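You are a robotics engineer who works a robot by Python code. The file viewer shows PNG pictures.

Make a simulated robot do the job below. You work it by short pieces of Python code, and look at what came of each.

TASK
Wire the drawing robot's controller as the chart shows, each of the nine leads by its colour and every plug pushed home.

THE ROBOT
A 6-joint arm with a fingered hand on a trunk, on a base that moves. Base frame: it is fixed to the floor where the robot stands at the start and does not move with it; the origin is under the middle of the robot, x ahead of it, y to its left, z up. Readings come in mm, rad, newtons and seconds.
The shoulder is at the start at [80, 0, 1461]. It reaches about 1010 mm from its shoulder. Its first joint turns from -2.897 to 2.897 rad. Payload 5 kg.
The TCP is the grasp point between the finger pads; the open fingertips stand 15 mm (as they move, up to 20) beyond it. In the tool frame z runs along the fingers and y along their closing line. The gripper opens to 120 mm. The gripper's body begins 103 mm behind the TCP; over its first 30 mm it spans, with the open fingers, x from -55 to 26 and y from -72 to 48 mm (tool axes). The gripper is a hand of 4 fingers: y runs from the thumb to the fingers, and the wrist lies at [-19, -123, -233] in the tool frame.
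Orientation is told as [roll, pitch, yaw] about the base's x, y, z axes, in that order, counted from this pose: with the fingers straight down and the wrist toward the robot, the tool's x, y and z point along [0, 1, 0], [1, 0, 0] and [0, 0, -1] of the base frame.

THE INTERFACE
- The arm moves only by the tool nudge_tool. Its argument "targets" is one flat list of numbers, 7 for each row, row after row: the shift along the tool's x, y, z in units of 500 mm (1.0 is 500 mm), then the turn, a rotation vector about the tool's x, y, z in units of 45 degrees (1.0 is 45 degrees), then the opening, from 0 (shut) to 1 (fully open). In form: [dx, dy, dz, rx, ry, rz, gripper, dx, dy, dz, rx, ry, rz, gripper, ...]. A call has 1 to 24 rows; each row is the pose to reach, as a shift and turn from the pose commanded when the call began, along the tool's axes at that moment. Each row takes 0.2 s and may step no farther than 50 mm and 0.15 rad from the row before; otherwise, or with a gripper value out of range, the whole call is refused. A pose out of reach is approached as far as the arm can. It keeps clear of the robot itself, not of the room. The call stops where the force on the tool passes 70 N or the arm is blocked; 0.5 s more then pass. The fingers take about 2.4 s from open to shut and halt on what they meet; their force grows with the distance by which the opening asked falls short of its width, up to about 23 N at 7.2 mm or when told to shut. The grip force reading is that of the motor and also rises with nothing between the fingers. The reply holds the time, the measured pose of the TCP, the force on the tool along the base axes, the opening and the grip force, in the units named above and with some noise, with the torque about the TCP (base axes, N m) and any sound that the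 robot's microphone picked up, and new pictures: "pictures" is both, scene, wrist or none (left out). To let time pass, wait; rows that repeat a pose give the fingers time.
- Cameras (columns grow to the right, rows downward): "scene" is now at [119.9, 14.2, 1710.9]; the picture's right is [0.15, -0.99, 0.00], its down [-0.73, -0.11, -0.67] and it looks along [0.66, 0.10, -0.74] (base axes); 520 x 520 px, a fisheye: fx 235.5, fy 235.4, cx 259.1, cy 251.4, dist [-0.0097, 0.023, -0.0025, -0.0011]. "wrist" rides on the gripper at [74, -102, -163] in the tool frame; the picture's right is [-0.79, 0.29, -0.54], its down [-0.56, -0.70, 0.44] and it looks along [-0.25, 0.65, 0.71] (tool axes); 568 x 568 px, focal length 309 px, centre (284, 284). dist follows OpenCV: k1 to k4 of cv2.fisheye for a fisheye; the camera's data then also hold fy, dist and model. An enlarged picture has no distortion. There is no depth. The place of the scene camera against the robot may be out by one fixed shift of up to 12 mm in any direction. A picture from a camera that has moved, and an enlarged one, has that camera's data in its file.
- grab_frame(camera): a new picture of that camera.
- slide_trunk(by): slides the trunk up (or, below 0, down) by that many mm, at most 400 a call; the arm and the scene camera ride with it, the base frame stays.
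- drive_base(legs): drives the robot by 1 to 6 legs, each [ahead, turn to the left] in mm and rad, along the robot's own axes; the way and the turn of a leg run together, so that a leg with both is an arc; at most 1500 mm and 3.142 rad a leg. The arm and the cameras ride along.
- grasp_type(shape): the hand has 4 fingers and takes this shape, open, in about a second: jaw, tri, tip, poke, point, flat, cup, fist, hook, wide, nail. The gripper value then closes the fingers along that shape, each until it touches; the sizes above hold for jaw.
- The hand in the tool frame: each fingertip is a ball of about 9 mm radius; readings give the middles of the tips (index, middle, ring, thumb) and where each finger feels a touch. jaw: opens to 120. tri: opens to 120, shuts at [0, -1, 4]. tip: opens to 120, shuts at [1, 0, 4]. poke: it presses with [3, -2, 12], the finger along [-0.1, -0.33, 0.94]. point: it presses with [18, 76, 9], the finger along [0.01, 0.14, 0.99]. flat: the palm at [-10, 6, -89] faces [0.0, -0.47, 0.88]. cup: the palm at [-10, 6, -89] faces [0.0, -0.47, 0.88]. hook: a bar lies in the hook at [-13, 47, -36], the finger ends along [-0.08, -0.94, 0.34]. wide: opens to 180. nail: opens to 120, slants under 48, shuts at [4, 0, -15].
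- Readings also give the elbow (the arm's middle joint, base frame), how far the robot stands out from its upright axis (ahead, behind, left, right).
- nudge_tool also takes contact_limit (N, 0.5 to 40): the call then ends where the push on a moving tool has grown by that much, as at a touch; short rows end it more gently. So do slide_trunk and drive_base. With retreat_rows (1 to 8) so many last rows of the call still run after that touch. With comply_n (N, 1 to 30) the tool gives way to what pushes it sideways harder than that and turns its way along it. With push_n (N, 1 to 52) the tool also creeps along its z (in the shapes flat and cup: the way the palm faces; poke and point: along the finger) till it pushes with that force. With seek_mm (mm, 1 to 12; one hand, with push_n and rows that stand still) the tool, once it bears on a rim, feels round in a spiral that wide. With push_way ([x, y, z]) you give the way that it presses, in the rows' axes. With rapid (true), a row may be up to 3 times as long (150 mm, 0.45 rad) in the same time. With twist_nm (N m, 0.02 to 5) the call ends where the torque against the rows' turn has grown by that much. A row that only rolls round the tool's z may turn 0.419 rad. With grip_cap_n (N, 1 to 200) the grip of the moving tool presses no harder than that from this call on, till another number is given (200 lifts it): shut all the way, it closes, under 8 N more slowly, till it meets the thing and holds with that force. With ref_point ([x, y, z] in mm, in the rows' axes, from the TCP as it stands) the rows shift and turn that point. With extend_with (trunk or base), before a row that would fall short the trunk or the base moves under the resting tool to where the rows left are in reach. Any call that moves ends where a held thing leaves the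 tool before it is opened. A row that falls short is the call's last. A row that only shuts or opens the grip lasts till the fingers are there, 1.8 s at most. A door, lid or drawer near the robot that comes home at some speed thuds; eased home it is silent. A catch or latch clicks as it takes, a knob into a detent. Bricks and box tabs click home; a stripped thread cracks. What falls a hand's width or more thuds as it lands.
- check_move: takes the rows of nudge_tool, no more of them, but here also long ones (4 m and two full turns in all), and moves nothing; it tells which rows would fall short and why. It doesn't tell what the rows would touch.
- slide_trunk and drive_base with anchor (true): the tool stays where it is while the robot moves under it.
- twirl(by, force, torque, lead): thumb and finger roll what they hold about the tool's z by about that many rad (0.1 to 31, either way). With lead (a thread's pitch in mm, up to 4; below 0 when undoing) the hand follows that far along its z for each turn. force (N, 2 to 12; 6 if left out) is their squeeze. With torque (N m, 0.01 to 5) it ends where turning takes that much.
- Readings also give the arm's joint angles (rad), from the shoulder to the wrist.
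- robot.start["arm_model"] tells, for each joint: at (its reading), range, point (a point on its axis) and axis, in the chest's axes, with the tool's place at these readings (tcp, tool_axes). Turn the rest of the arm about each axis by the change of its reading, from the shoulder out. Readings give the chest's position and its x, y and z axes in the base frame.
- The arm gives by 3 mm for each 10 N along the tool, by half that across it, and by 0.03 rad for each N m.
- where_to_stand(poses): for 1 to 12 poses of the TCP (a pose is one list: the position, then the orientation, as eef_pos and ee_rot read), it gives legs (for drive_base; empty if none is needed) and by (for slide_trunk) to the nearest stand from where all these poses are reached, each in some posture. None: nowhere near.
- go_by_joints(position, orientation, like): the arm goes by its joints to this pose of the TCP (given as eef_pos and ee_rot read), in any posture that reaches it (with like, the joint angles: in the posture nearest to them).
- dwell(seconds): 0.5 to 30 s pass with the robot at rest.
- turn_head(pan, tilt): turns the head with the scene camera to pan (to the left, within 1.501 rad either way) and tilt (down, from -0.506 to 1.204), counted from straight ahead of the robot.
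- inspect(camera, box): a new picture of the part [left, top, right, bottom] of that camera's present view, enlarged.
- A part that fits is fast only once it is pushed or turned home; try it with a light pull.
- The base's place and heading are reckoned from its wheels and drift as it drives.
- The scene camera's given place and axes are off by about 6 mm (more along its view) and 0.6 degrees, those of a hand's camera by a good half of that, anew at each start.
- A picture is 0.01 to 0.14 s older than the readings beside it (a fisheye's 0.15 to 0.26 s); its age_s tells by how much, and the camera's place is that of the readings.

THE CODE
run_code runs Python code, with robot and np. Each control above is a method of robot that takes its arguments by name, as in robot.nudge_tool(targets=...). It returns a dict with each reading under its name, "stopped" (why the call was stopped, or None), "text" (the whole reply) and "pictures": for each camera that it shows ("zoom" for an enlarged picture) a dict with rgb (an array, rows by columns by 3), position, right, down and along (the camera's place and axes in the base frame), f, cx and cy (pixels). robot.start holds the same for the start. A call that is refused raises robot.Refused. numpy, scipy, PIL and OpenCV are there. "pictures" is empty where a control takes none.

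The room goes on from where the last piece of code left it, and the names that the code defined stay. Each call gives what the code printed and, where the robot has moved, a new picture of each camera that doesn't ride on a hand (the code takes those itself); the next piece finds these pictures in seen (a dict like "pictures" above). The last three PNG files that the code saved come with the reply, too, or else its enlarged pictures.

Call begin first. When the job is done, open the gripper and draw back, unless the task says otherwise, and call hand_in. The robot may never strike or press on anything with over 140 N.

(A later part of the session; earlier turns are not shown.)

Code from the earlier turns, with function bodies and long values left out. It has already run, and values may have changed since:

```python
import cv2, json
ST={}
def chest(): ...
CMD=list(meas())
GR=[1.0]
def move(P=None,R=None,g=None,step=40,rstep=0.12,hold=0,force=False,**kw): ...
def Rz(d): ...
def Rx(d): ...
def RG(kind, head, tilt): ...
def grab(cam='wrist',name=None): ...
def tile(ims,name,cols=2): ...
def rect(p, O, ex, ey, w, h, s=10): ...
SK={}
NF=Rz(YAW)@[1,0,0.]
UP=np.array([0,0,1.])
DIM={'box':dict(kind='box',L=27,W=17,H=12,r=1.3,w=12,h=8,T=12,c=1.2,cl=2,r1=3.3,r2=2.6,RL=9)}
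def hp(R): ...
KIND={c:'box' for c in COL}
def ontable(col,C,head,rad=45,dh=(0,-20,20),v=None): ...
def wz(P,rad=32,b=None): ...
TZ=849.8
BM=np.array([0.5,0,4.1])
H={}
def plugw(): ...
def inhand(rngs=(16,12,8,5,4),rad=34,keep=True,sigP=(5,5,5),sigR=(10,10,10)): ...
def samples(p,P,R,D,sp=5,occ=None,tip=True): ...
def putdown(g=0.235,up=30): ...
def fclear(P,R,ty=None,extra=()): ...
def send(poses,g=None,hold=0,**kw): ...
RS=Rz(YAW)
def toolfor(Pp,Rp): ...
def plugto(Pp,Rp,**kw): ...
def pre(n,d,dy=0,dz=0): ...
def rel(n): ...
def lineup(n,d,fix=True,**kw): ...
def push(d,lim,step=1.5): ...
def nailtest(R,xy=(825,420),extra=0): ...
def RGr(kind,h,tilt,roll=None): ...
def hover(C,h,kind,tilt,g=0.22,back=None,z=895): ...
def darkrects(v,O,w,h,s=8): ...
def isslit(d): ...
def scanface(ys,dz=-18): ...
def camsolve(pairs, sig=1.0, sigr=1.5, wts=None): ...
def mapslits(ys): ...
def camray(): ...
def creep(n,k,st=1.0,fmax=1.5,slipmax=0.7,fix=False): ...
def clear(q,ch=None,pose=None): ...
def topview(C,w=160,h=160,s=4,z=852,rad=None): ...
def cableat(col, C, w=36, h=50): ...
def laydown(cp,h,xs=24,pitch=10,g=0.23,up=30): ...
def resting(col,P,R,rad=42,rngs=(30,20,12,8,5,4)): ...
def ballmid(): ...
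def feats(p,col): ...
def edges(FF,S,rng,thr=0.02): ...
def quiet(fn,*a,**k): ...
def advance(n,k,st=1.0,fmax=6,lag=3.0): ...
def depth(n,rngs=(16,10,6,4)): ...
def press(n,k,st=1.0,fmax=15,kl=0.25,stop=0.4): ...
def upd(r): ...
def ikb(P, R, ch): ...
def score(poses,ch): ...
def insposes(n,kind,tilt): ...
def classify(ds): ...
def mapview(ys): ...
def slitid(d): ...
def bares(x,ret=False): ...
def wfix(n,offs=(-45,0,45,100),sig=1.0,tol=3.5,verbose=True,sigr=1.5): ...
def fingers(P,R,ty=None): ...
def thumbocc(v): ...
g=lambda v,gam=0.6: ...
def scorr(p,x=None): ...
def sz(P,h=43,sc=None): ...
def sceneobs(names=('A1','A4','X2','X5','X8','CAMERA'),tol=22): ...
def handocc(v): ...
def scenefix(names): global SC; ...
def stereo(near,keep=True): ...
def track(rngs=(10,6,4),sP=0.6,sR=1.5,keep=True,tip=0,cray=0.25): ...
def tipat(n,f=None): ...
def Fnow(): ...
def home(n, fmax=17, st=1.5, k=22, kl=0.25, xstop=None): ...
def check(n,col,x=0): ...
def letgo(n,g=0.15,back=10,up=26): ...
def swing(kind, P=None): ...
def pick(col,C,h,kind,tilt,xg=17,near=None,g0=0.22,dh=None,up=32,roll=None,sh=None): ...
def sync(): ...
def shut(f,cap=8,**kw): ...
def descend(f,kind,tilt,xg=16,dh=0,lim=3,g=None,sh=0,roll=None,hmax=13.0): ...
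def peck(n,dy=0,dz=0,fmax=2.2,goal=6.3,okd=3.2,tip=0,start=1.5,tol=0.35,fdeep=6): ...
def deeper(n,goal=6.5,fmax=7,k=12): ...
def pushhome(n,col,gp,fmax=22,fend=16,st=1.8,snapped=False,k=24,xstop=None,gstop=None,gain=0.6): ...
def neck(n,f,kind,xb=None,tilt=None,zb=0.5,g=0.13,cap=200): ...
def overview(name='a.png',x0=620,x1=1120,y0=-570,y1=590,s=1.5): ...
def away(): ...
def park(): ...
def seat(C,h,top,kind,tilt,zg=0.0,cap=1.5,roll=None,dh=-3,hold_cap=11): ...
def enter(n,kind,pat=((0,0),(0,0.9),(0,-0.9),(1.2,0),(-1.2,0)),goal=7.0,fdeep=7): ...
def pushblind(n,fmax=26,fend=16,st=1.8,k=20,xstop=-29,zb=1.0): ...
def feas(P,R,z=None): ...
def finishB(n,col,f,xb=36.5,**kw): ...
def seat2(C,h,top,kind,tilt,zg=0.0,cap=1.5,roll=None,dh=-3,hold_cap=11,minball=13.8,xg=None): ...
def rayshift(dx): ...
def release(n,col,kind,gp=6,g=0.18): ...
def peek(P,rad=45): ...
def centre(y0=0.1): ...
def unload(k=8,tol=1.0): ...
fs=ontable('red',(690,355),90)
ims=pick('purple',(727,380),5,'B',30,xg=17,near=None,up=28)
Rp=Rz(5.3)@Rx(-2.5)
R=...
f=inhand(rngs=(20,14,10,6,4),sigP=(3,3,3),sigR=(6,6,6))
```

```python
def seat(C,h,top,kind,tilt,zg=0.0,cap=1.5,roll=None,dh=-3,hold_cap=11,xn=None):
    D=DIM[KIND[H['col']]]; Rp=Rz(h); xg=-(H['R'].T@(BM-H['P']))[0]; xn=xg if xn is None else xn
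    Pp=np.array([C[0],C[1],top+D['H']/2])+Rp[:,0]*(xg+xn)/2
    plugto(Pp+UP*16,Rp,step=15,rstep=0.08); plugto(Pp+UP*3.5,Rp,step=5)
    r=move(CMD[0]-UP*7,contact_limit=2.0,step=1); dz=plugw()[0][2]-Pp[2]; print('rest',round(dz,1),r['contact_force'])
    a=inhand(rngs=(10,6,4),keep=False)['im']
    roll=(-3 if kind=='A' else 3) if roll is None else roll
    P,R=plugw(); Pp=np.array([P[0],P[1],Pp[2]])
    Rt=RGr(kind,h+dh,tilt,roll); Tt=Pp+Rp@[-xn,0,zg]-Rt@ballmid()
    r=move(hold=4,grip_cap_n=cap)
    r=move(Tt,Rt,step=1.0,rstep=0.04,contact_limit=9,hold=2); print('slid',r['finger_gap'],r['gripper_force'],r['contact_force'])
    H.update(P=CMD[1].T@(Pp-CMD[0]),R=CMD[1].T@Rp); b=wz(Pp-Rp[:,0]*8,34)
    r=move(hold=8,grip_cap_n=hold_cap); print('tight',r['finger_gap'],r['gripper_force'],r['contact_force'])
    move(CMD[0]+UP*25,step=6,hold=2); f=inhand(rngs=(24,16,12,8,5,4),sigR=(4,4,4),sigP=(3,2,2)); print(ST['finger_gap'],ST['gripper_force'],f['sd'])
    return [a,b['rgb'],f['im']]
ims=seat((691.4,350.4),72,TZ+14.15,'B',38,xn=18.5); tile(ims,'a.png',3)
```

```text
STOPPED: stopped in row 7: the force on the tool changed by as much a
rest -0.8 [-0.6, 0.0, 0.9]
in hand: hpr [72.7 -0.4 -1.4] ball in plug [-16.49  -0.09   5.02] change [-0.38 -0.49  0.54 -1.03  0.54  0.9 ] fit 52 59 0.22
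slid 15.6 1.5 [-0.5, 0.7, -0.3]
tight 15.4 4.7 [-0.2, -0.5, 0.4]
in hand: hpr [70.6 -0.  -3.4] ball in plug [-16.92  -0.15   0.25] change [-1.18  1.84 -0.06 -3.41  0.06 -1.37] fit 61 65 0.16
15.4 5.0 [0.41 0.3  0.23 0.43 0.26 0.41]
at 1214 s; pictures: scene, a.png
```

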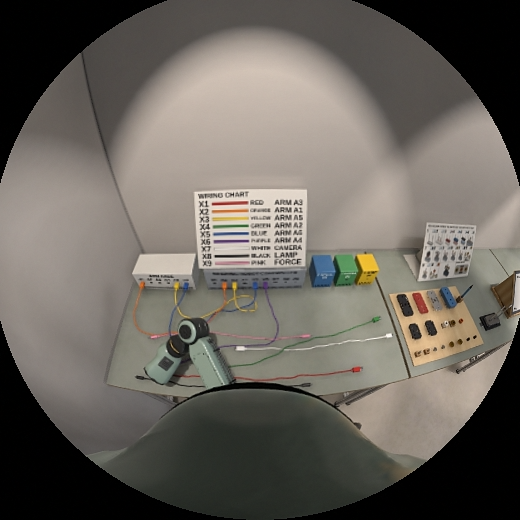

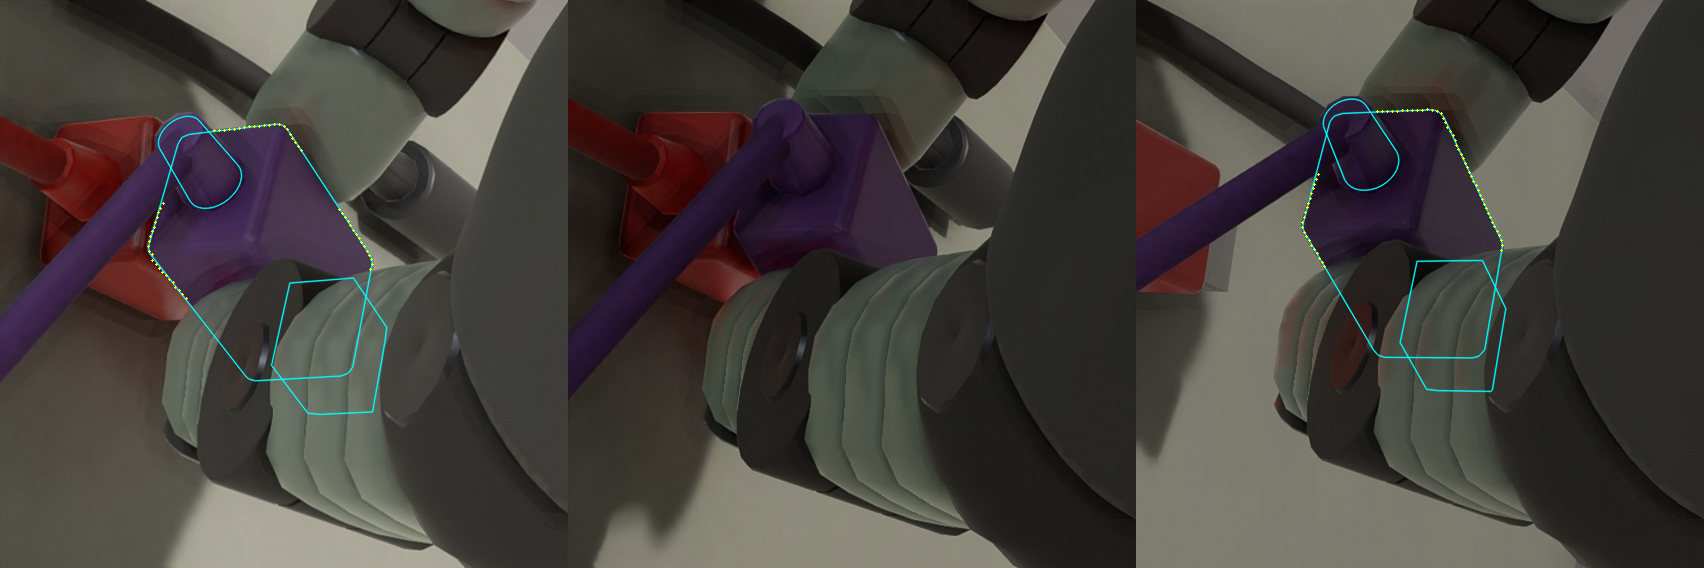

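```python
n='A4'; centre()
plugto([760,380,945],Rz(60),step=15,rstep=0.08); plugto([900,460,950],Rz(35),step=15,rstep=0.08); plugto([1005,480,940],Rz(10),step=15,rstep=0.08); plugto([1010,405,925],Rz(3),step=15,rstep=0.08)
plugto(pre(n,25),RS,step=12,rstep=0.08,hold=3); sync(); wfix(n); f=track(rngs=(20,14,10,6,4),sP=1.5,sR=5); print(hp(RS.T@f['R']),H['R'].T@(BM-H['P']),f['good'],f['n'])
tile([f['im'],grab()['rgb']],'a.png',2)
```

```text
centred by -0.5 [-16.52   0.1    0.08]
fix [-0.23 -0.1  -0.69] [0.18 0.33 0.14] 11 [] res 0.03 0.08
[-0.2  0.7 -2.1] [-16.54  -0.02   0.36] 51 67
at 1224 s; pictures: scene, a.png
```

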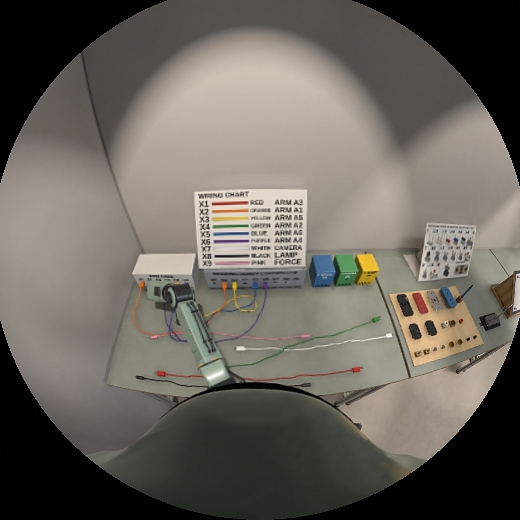

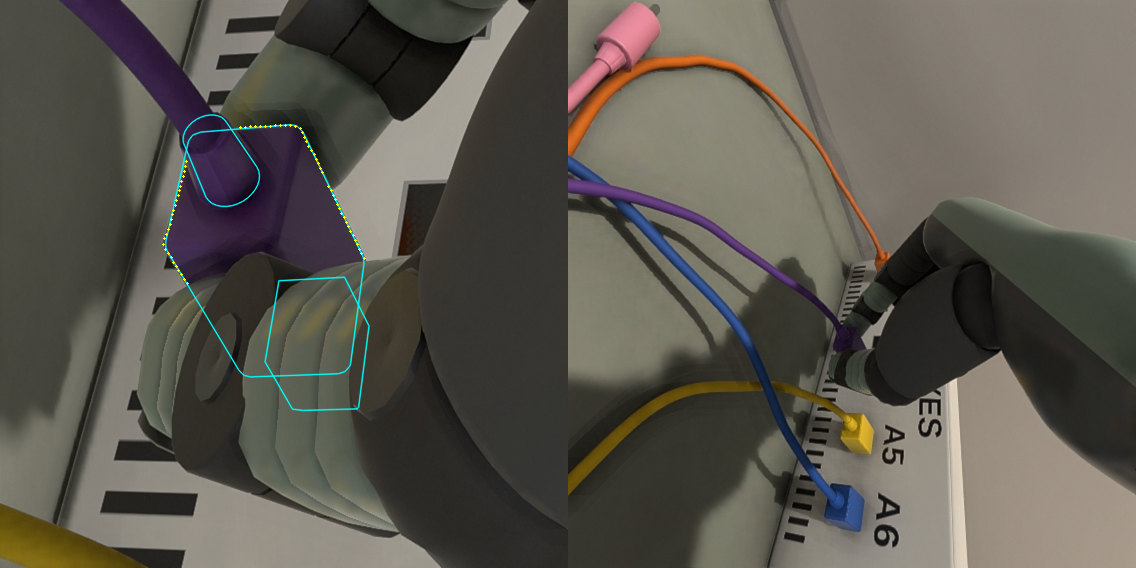

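```python
plugto(pre(n,10),RS,step=6,hold=3); sync(); wfix(n); f=track(sP=1,sR=3); centre(); print(hp(RS.T@f['R']),fclear(*toolfor(pre(n,-7),RS),extra=[('A5',(SK['A5'],RS))]))
ok,f2=peck(n,0,0,okd=1.0,goal=7,fdeep=7.0,fmax=2.5); tile([f['im'],f2['im']],'a.png',2)
```

```text
fix [-0.37  0.16 -0.35] [-0.9   0.15  0.35] 18 [] res 0.08 0.41
centred by -0.2 [-16.64   0.1    0.34]
[-1.   0.6  0.5] {'box': (np.float64(8.5), 'rp'), 'wall': 153, 'A5': (np.float64(-0.4), 'td')}
peck 0 0 start [-1.88 -0.41  0.39] [ 0.   0.3 -0.4]
   cmd -0.7 tip [-0.52 -0.68  0.41] slip [ 0.2  0.  -0.   0.1 -0.3 -0.6] F [ 0.03  0.09 -0.45] 52
   cmd 0.4 tip [ 0.45 -0.32  0.76] slip [ 0.1  0.  -0.   0.  -0.2 -0.3] F [ 0.26  0.12 -0.35] 50
   cmd 0.4 tip [ 0.55 -0.36  0.37] slip [ 0.1 -0.5 -0.3  1.  -0.1  0.8] F [-0.12 -0.04 -0.08] 51
   cmd 1.9 tip [ 1.92  0.42 -0.04] slip [ 0.1 -0.5 -0.3  0.8 -0.2  0.9] F [-0.36  0.12 -0.28] 56
   cmd 2.6 tip [ 2.67 -0.18  0.15] slip [ 0.1 -0.6 -0.5  1.7  1.  -0.2] F [-1.16  0.05 -0.56] 57
   cmd 3.2 tip [ 3.02  0.03 -0.01] slip [-0.1 -0.3 -0.1  0.9  1.7  1.1] F [-2.1   0.33 -0.35] 53
   cmd 4.0 tip [ 3.53  0.49 -0.28] slip [-0.4 -0.3 -0.3  0.9  1.4  1.9] F [-3.85  0.08 -0.35] 54
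   cmd 4.7 tip [ 4.08  0.49 -0.36] slip [-0.6 -0.2 -0.3  0.9  1.6  1.9] F [-4.39 -0.65 -0.09] 57
   cmd 5.6 tip [ 4.87  0.61 -0.41] slip [-0.7 -0.1 -0.5  0.8  1.8  1.8] F [-5.59 -0.66 -0.01] 49
   cmd 7.3 tip [ 6.61  0.82 -0.44] slip [-0.6 -0.1 -0.4  0.8  1.1  2.1] F [-4.55 -0.11  0.12] 53
   cmd 7.5 tip [ 6.89  0.71 -0.41] slip [-0.6 -0.1 -0.5  0.5  1.4  1.7] F [-4.92 -0.43 -0.75] 49
   cmd 8.0 tip [ 7.18  0.94 -0.58] slip [-0.8 -0.  -0.7  0.8  1.5  1.8] F [-7.07 -0.63 -0.58] 50
at 1242 s; pictures: scene, a.png
```

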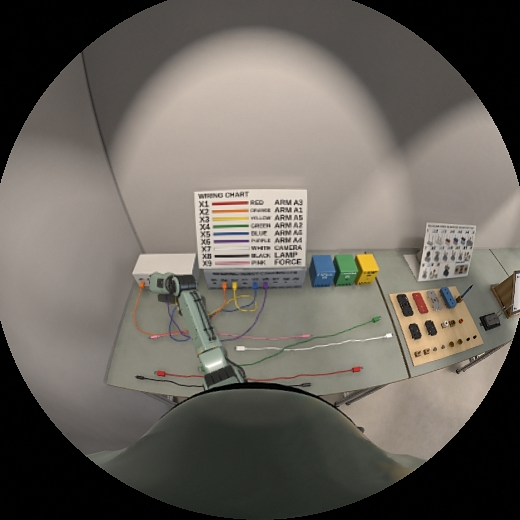

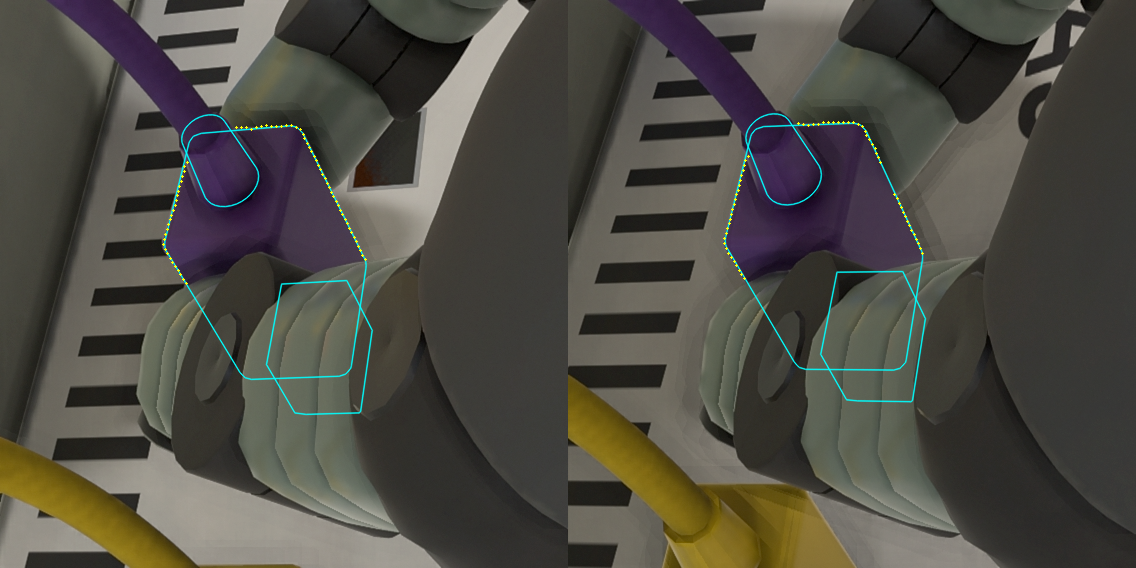

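```python
f=release(n,'purple','B',6,g=0.16); a=f['im']
if 2<f['gap']<9 and f['good']>60:
    f=finishB(n,'purple',f)
f3=check('A5','yellow'); tile([a,f['im'],f3['im']],'a.png',3)
```

```text
unloaded [-0.11, -0.34, 0.18]
open [1.8, 17.4, 5.0] [-0.7, -18.9, 2.6] [None, None, None, [-1.0, -31.3, -5.9]] [-0.29  0.51  0.18]
CHECK A4 purple gap 5.4 [ 0.54 -0.5 ] [ 1.1 -0.3  0.5] 108 127
neck [3.0, 7.8, 4.2] [1.4, -12.4, 3.1] [[2.5, 2.6, 4.7], None, None, [-0.5, -6.2, 5.2]] [-0.48 -0.75  0.07] 9.8
  tips [-42.4  -1.4   0.4] F [-0.48 -0.75  0.07] [3.  7.8 4.2] [  1.4 -12.4   3.1]
  tips [-42.3  -1.7   0.7] F [-3.63 -0.94  0.51] [2.7 6.1 5.3] [  1.4 -12.4   3.1]
  tips [-41.9  -0.8   0.7] F [-6.02 -1.38  0.02] [2.7 6.1 5.3] [  1.4 -12.4   3.1]
  tips [-41.3  -0.8   1.2] F [-7.97 -1.09  0.06] [2.7 6.1 5.3] [  1.4 -12.4   3.1]
  tips [-40.   -0.3   0.4] F [-10.68  -1.17  -0.32] [2.7 6.1 5.3] [  1.4 -12.4   3.1]
  tips [-39.1   0.    0.8] F [-12.75  -1.46  -0.08] [2.7 6.1 5.3] [  1.4 -12.4   3.1]
  tips [-37.    0.3   1.3] F [-11.58  -1.36  -0.17] [2.7 6.1 5.3] [  1.5 -11.6   3. ]
  >> HEARD snap at 1262.1
  tips [-35.4   0.5   0.9] F [-10.62  -1.39  -0.5 ] [2.7 6.1 5.3] [  1.5 -11.6   3. ]
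  tips [-35.   -0.    0.7] F [-13.78  -1.43  -0.12] [2.7 6.1 5.3] [  1.5 -11.6   3. ]
  tips [-34.7   0.1   0.5] F [-16.45  -2.03   0.19] [2.7 6.1 5.3] [  1.5 -11.6   3. ]
unloaded [-3.0, -1.1, -0.22]
CHECK A4 purple gap -0.8 [ 0.46 -0.23] [-0.2 -1.3  0.8] 73 80
snapped True
CHECK A5 yellow gap -0.3 [-0.22 -0.28] [ 2.1  0.3 -1.2] 113 134
at 1277 s; pictures: scene, a.png
```

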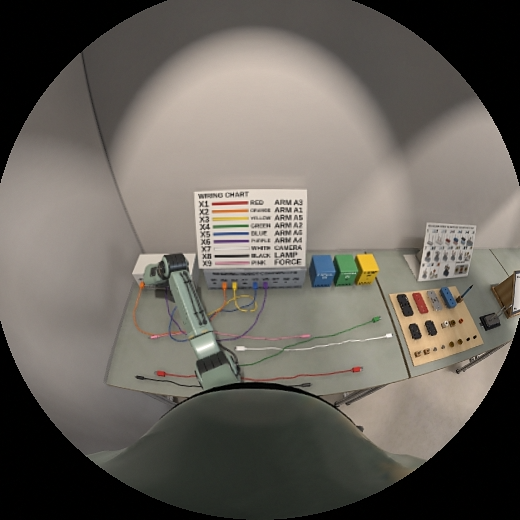

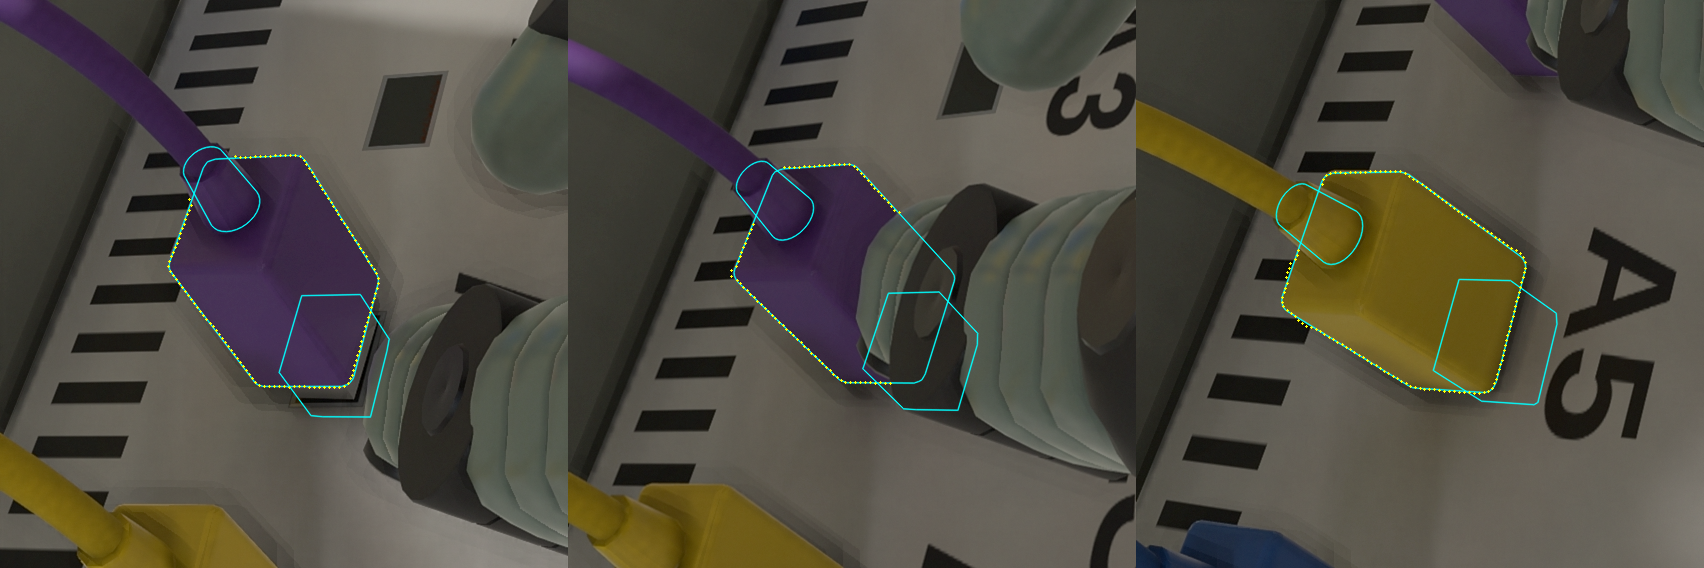

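```python
def unload(k=10,tol=1.0):
    for i in range(k):
        F=np.array(ST.get('mean force',ST['contact_force']))
        if np.linalg.norm(F)<tol: break
        move(CMD[0]+np.clip(F*0.38,-3,3),hold=3,force=True)
    print('unloaded',ST.get('mean force'))
move(CMD[0]+[-30,-10,20],step=15); park(); im=overview()
```

```text
at 1287 s; pictures: scene, a.png
```

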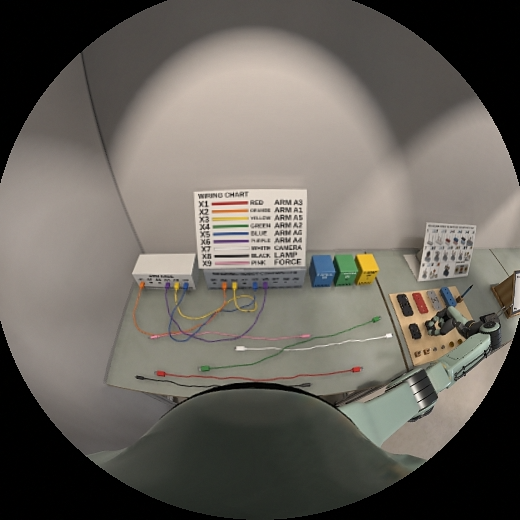

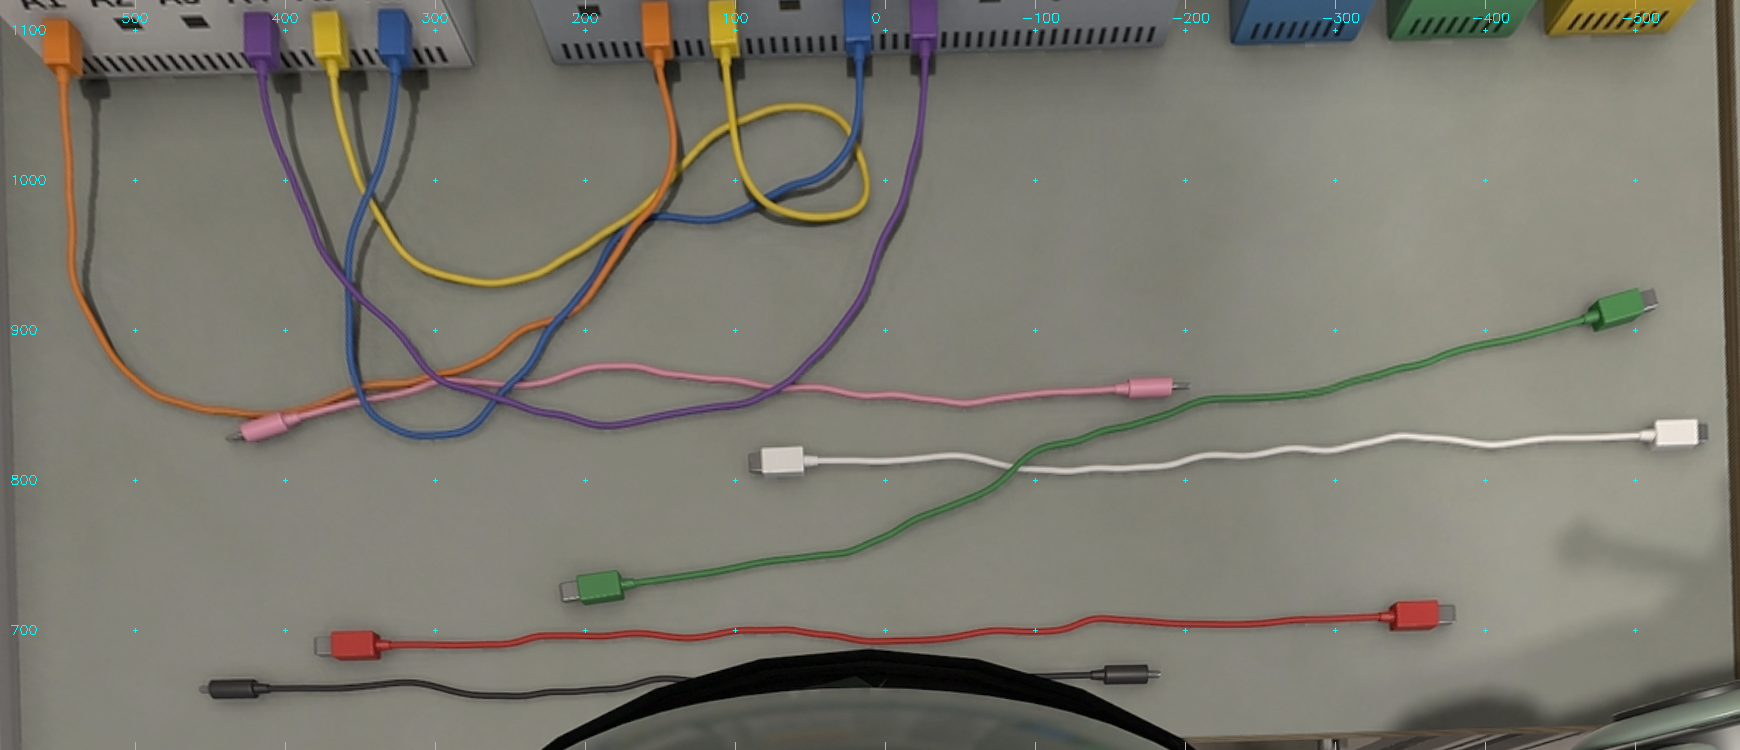

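```python
move([860,-300,1000],RG('A',80,10)); move([860,300,975],RG('A',95,15))
hover((835,413),108,'A',15,g=0.2); f=ontable('pink',(835,413),110); O=np.array([*f['C'][:2],TZ+3]); v=wz(O,60)
im=rect(v,O,[0,-1,0],[-1,0,0],100,100,5.68); im=(255*(im/255.)**0.7).astype(np.uint8)
tile([f['im'],cv2.resize(im,(568,568))],'a.png',2)
```

```text
pink centre [835.41 410.99 856.1 ] hpr [109.9   0.    0. ] fit 61 110 0.86 to face 235.9
at 1297 s; pictures: scene, a.png
```

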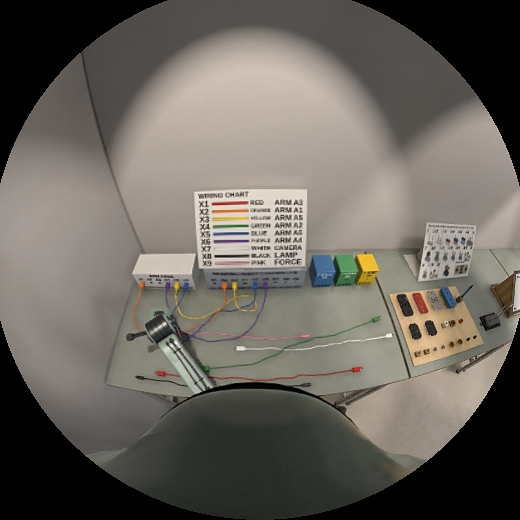

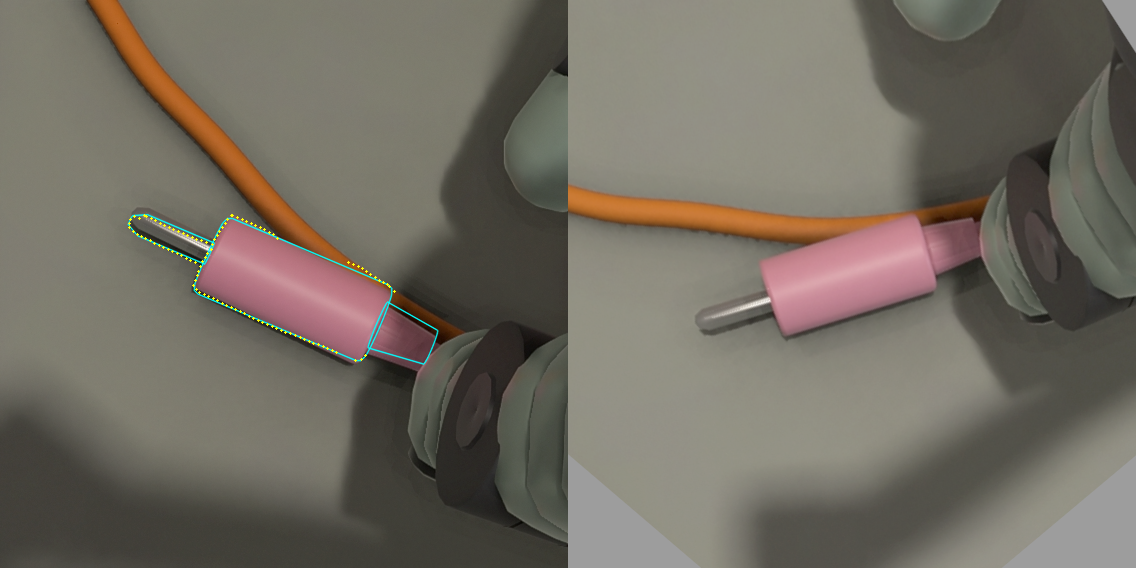

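```python
f['h']=108; f['R']=Rz(108); f['P']=f['C']+f['R'][:,0]*14.3
descend(f,'A',15,xg=16,dh=-3,sh=ballmid()[1]*0.7,roll=0,g=0.19); a=wz(f['C'],34); shut(f,cap=6); b=wz(f['C'],34)
move(CMD[0]+[0,0,12],step=4,hold=2); print('lifted',ST['finger_gap'],ST.get('touch')); f1=inhand(rngs=(24,16,12,8,5,4)); tile([a['rgb'],b['rgb'],f1['im']],'a.png',3)
```

```text
STOPPED: stopped in row 4: the force on the tool changed by as much a
ball height 13.1 touch [None, None, None, [-7.5, -23.1, 14.5]] F [-0.3, -0.4, -0.2]
gap 0.2 gf 4.8 tips [2.2, 10.9, 6.1] [-0.1, -13.1, 4.7] touch [[1.2, 3.5, 8.8], None, None, [-0.7, -5.8, 7.7]]
lifted 0.2 None
in hand: hpr [100.5   3.4   0.2] ball in plug [-15.87  -1.78   9.59] change [ 0.86  1.89 -2.64  0.   -3.42 -7.54] fit 20 32 0.73
at 1304 s; pictures: scene, a.png
```

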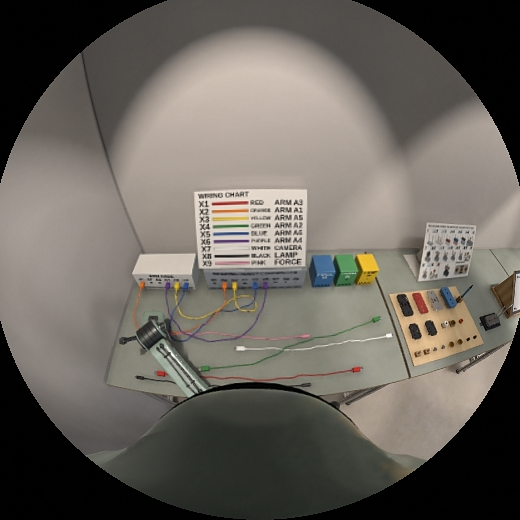

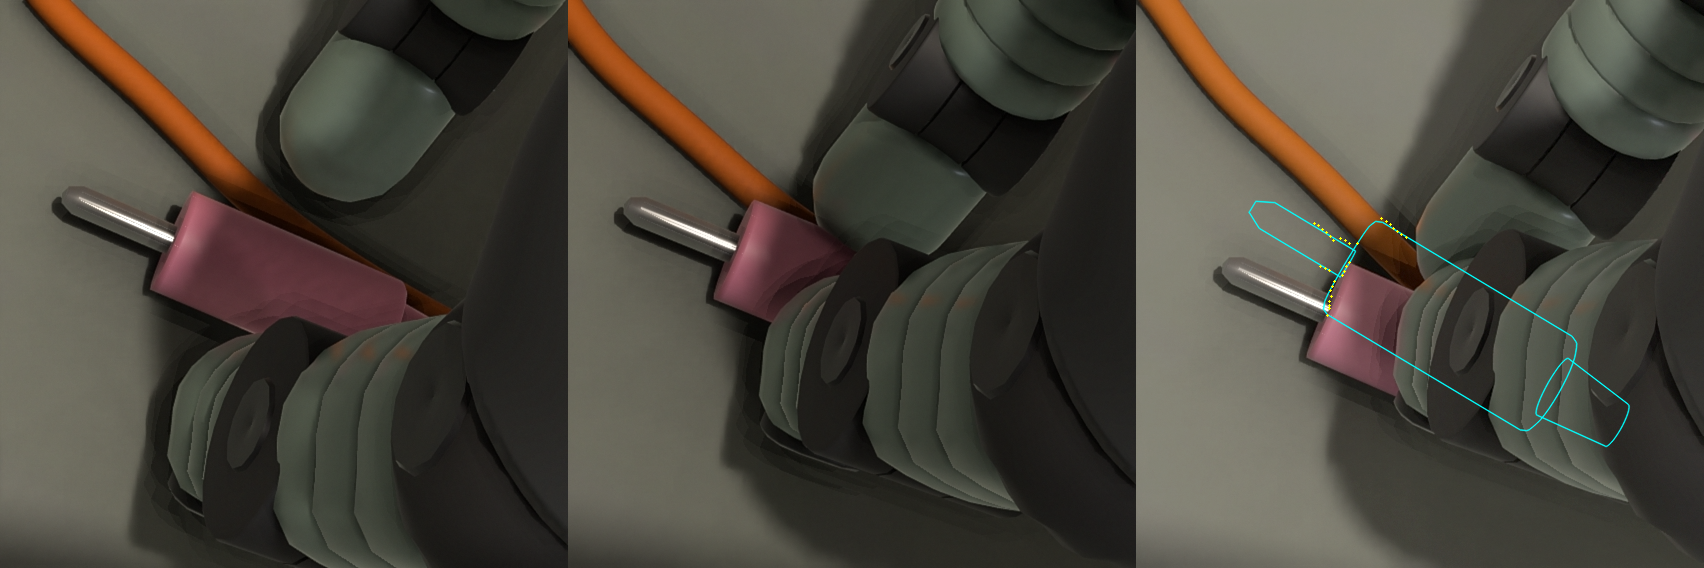

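```python
move(CMD[0]+UP*20,g=0.19,hold=3); hover((835,411),108,'A',3,g=0.19,back=28); f=ontable('pink',(835,411),108)
f['h']=float(np.clip(f['h'],100,112)); f['R']=Rz(f['h']); f['P']=f['C']+f['R'][:,0]*14.3
R=RGr('A',f['h']-3,0,0); G=f['P']-f['R'][:,0]*16; G[2]=TZ+9; T=G-R@BM-R[:,1]*ballmid()[1]*0.7
move(T+UP*24,R,contact_limit=5); move(T+UP*5,contact_limit=4); r=move(T-UP*3,contact_limit=2.5,step=1.0,hold=3)
print('ball height',(CMD[0]+CMD[1]@BM)[2]-TZ,r.get('touch'),r['contact_force'],r['fingertips'])
a=wz(f['C'],34); tile([f['im'],a['rgb']],'a.png',2)
```

```text
pink centre [835.13 412.69 856.06] hpr [106.6   0.1   0. ] fit 78 112 0.31 to face 236.2
STOPPED: stopped in row 4: the force on the tool changed by as much a
ball height 12.679826116424238 [[4.9, 21.9, 16.0], None, None, None] [-0.4, -0.4, 1.5] [[0.8, 19.8, 5.0], [-10.6, -3.3, -55.8], [-32.7, -8.7, -64.6], [0.1, -20.5, 2.9]]
at 1310 s; pictures: scene, a.png
```

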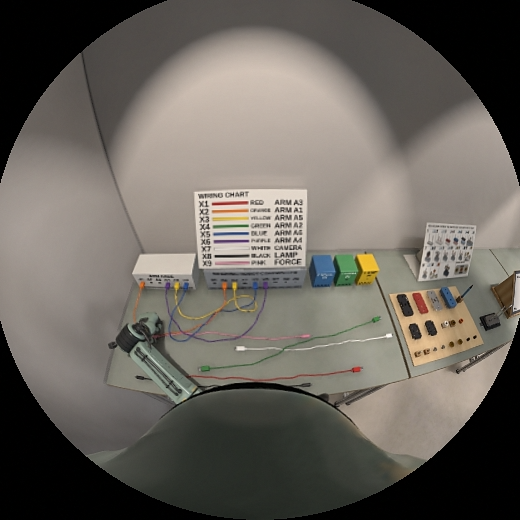

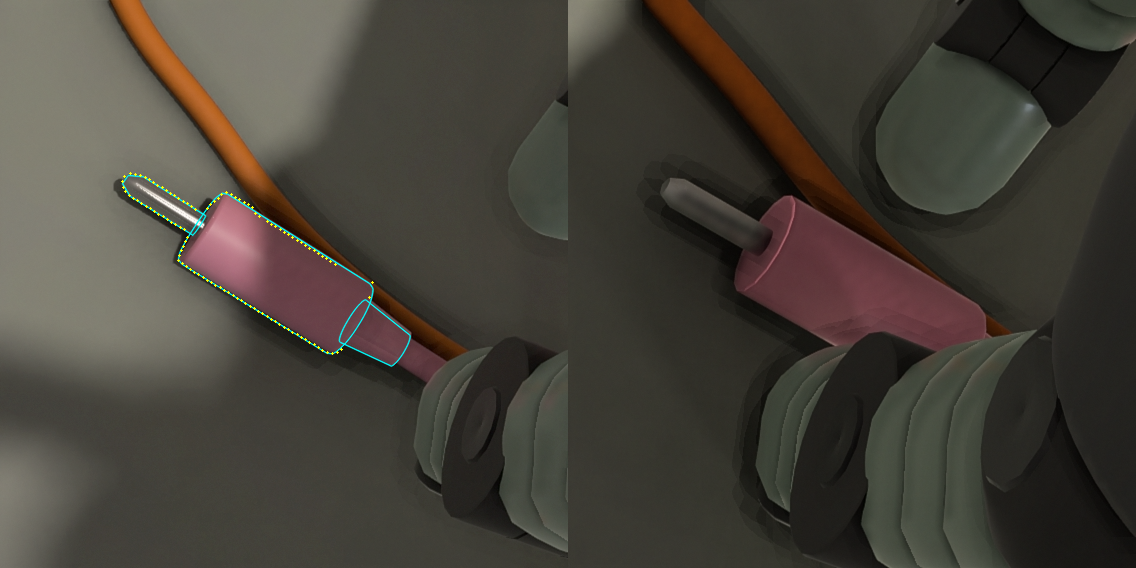

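```python
r=move(CMD[0]-UP*0.8,hold=2); shut(f,cap=3); b=wz(f['C'],34); print(Fnow())
move(CMD[0]+[0,0,10],step=3,hold=2); print('lifted',ST['finger_gap'],ST.get('touch'),ST['fingertips']); c=wz(f['C']+UP*5,34); tile([b['rgb'],c['rgb']],'a.png',2)
```

```text
gap 3.5 gf 3.0 tips [1.5, 11.6, 6.1] [0.2, -13.1, 4.1] touch [[3.9, 9.8, 12.2], None, None, [1.2, -5.8, 6.8]]
[-0.16 -0.04  3.19]
  >> stopped in row 6: the held thing left the tool; the commanded pose is now the measured one
STOPPED: stopped in row 6: the held thing left the tool; the commande
lifted 0.1 None [[3.5, 7.1, 6.0], [-11.3, -5.5, -56.1], [-32.7, -8.8, -66.6], [0.0, -9.1, 4.2]]
at 1314 s; pictures: scene, a.png
```

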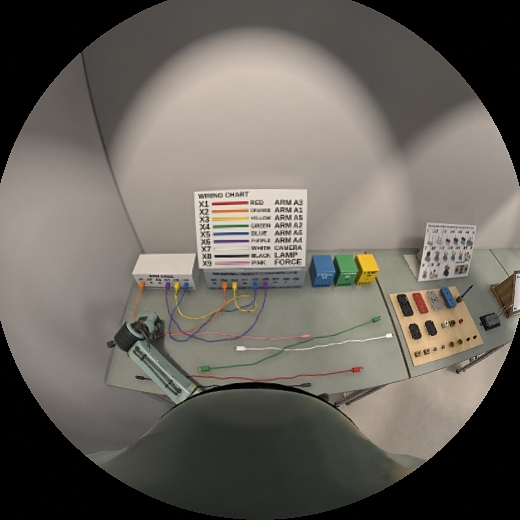

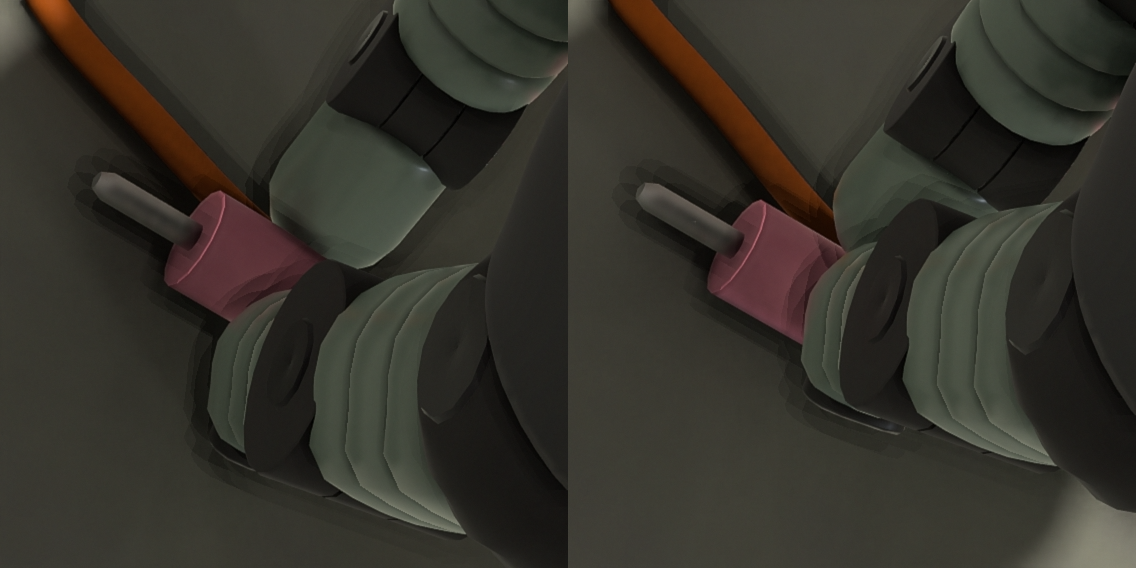

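```python
move(CMD[0]+UP*6,g=0.06,hold=5); sync(); R=CMD[1]; G=f['C'].copy(); G[2]=TZ+26; T=G-R@BM-R[:,1]*ballmid()[1]*0.7
move(T,hold=1); r=move(T-UP*12,contact_limit=1.2,step=1.0); print((CMD[0]+CMD[1]@BM)[2]-TZ,r.get('touch'),r['contact_force'])
r=move(CMD[0]+np.array([-38,-12,0]),contact_limit=4,step=4,hold=1); print(r.get('touch'),r['contact_force'])
move(CMD[0]+UP*25,step=8); hover((798,399),110,'A',3,g=0.19,back=28); f=ontable('pink',(798,399),112); tile([f['im'],grab()['rgb']],'a.png',2)
```

```text
14.005238358633278 [None, None, None, [-0.1, -6.1, 9.4]] [-0.6, -0.5, 0.9]
None [0.8, 0.7, 1.1]
pink centre [797.27 399.63 856.22] hpr [116.7   0.1  -0. ] fit 95 127 0.44 to face 274.4
at 1323 s; pictures: scene, a.png
```

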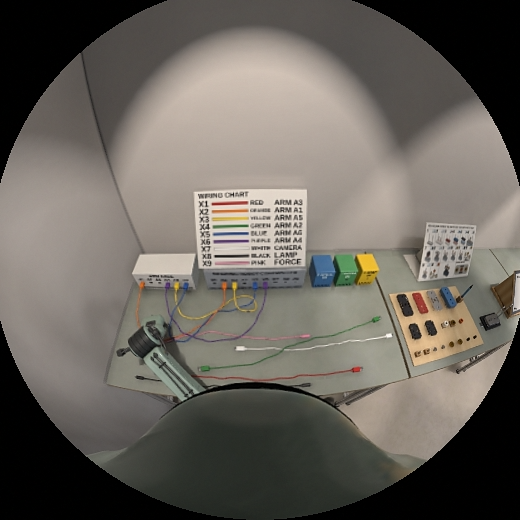

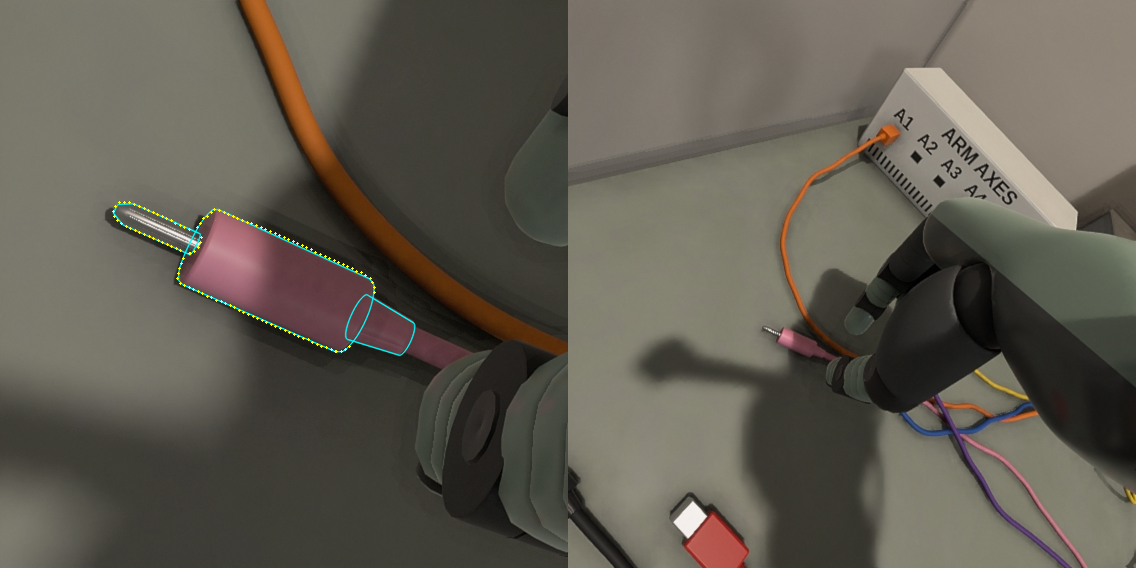

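```python
R=RGr('A',f['h'],0,0); G=f['C']-f['R'][:,0]*2; G[2]=TZ+16.5; T=G-R@BM-R[:,1]*(20-12.5)
move(T+UP*14,R,hold=1); r=move(T,contact_limit=1.5,step=2,hold=1); print((CMD[0]+CMD[1]@BM)[2]-TZ,r.get('touch'),r['contact_force'])
r=move(CMD[0]-R[:,1]*30,contact_limit=4,step=4,hold=1); print(r.get('touch'),r['contact_force'])
move(CMD[0]+R[:,1]*4); move(CMD[0]+UP*25,step=8); C=f['C']-R[:,1]*30; hover(C,116,'A',3,g=0.19,back=28); f=ontable('pink',C,120); tile([f['im'],grab()['rgb']],'a.png',2)
```

```text
16.5 None [-0.4, 0.1, -0.2]
STOPPED: stopped in row 7: the force on the tool changed by as much a
[[1.1, 16.8, 12.1], None, None, None] [0.7, 0.7, 1.7]
pink centre [786.94 394.19 856.17] hpr [121.3   0.2  -0. ] fit 103 117 0.3 to face 284.9
at 1331 s; pictures: scene, a.png
```

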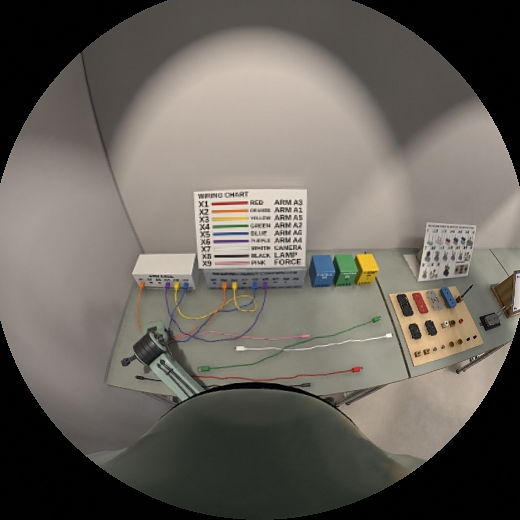

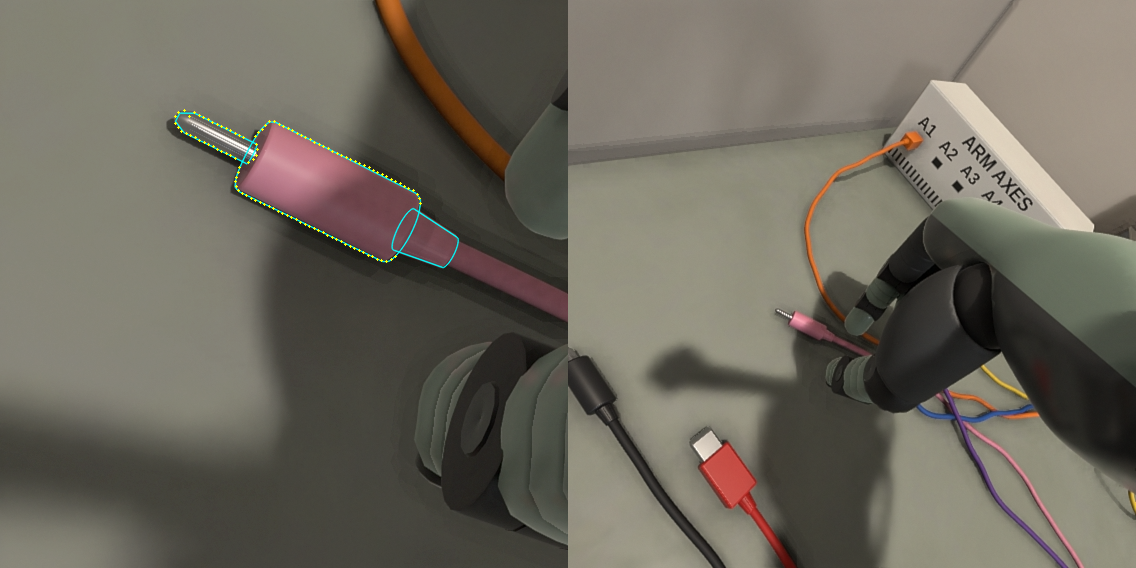

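```python
fpk=f; move(CMD[0]+UP*45); r=upd(robot.grasp_type(shape='nail')); GR[0]=1.0; ims=[]
for gg in(0.3,0.2,0.1,0.03):
    r=move(g=gg,hold=8); print(gg,r['finger_gap'],r['fingertips']); 
    if gg in(0.2,0.1): ims.append(wz(CMD[0]-CMD[1][:,2]*12,55)['rgb'])
r=move(g=0.2,hold=5); sync(); s=sz(CMD[0],25,grab('scene')); tile(ims+[cv2.resize(np.asarray(s['rgb']),(568,568))],'a.png',3)
```

```text
0.3 36.1 [[2.8, 26.4, -14.9], [-11.3, -4.2, -55.6], [-32.5, -7.7, -65.2], [3.4, -27.1, -15.4]]
0.2 24.0 [[4.3, 21.8, -14.9], [-12.1, -4.1, -55.0], [-32.5, -7.7, -65.2], [2.7, -22.1, -17.4]]
0.1 12.6 [[5.3, 16.4, -14.8], [-11.0, -3.5, -55.1], [-32.5, -7.7, -65.2], [3.1, -15.4, -16.1]]
0.03 4.4 [[4.6, 12.1, -14.0], [-10.7, -5.5, -55.0], [-33.1, -9.4, -65.0], [3.0, -12.2, -16.4]]
at 1347 s; pictures: scene, a.png
```

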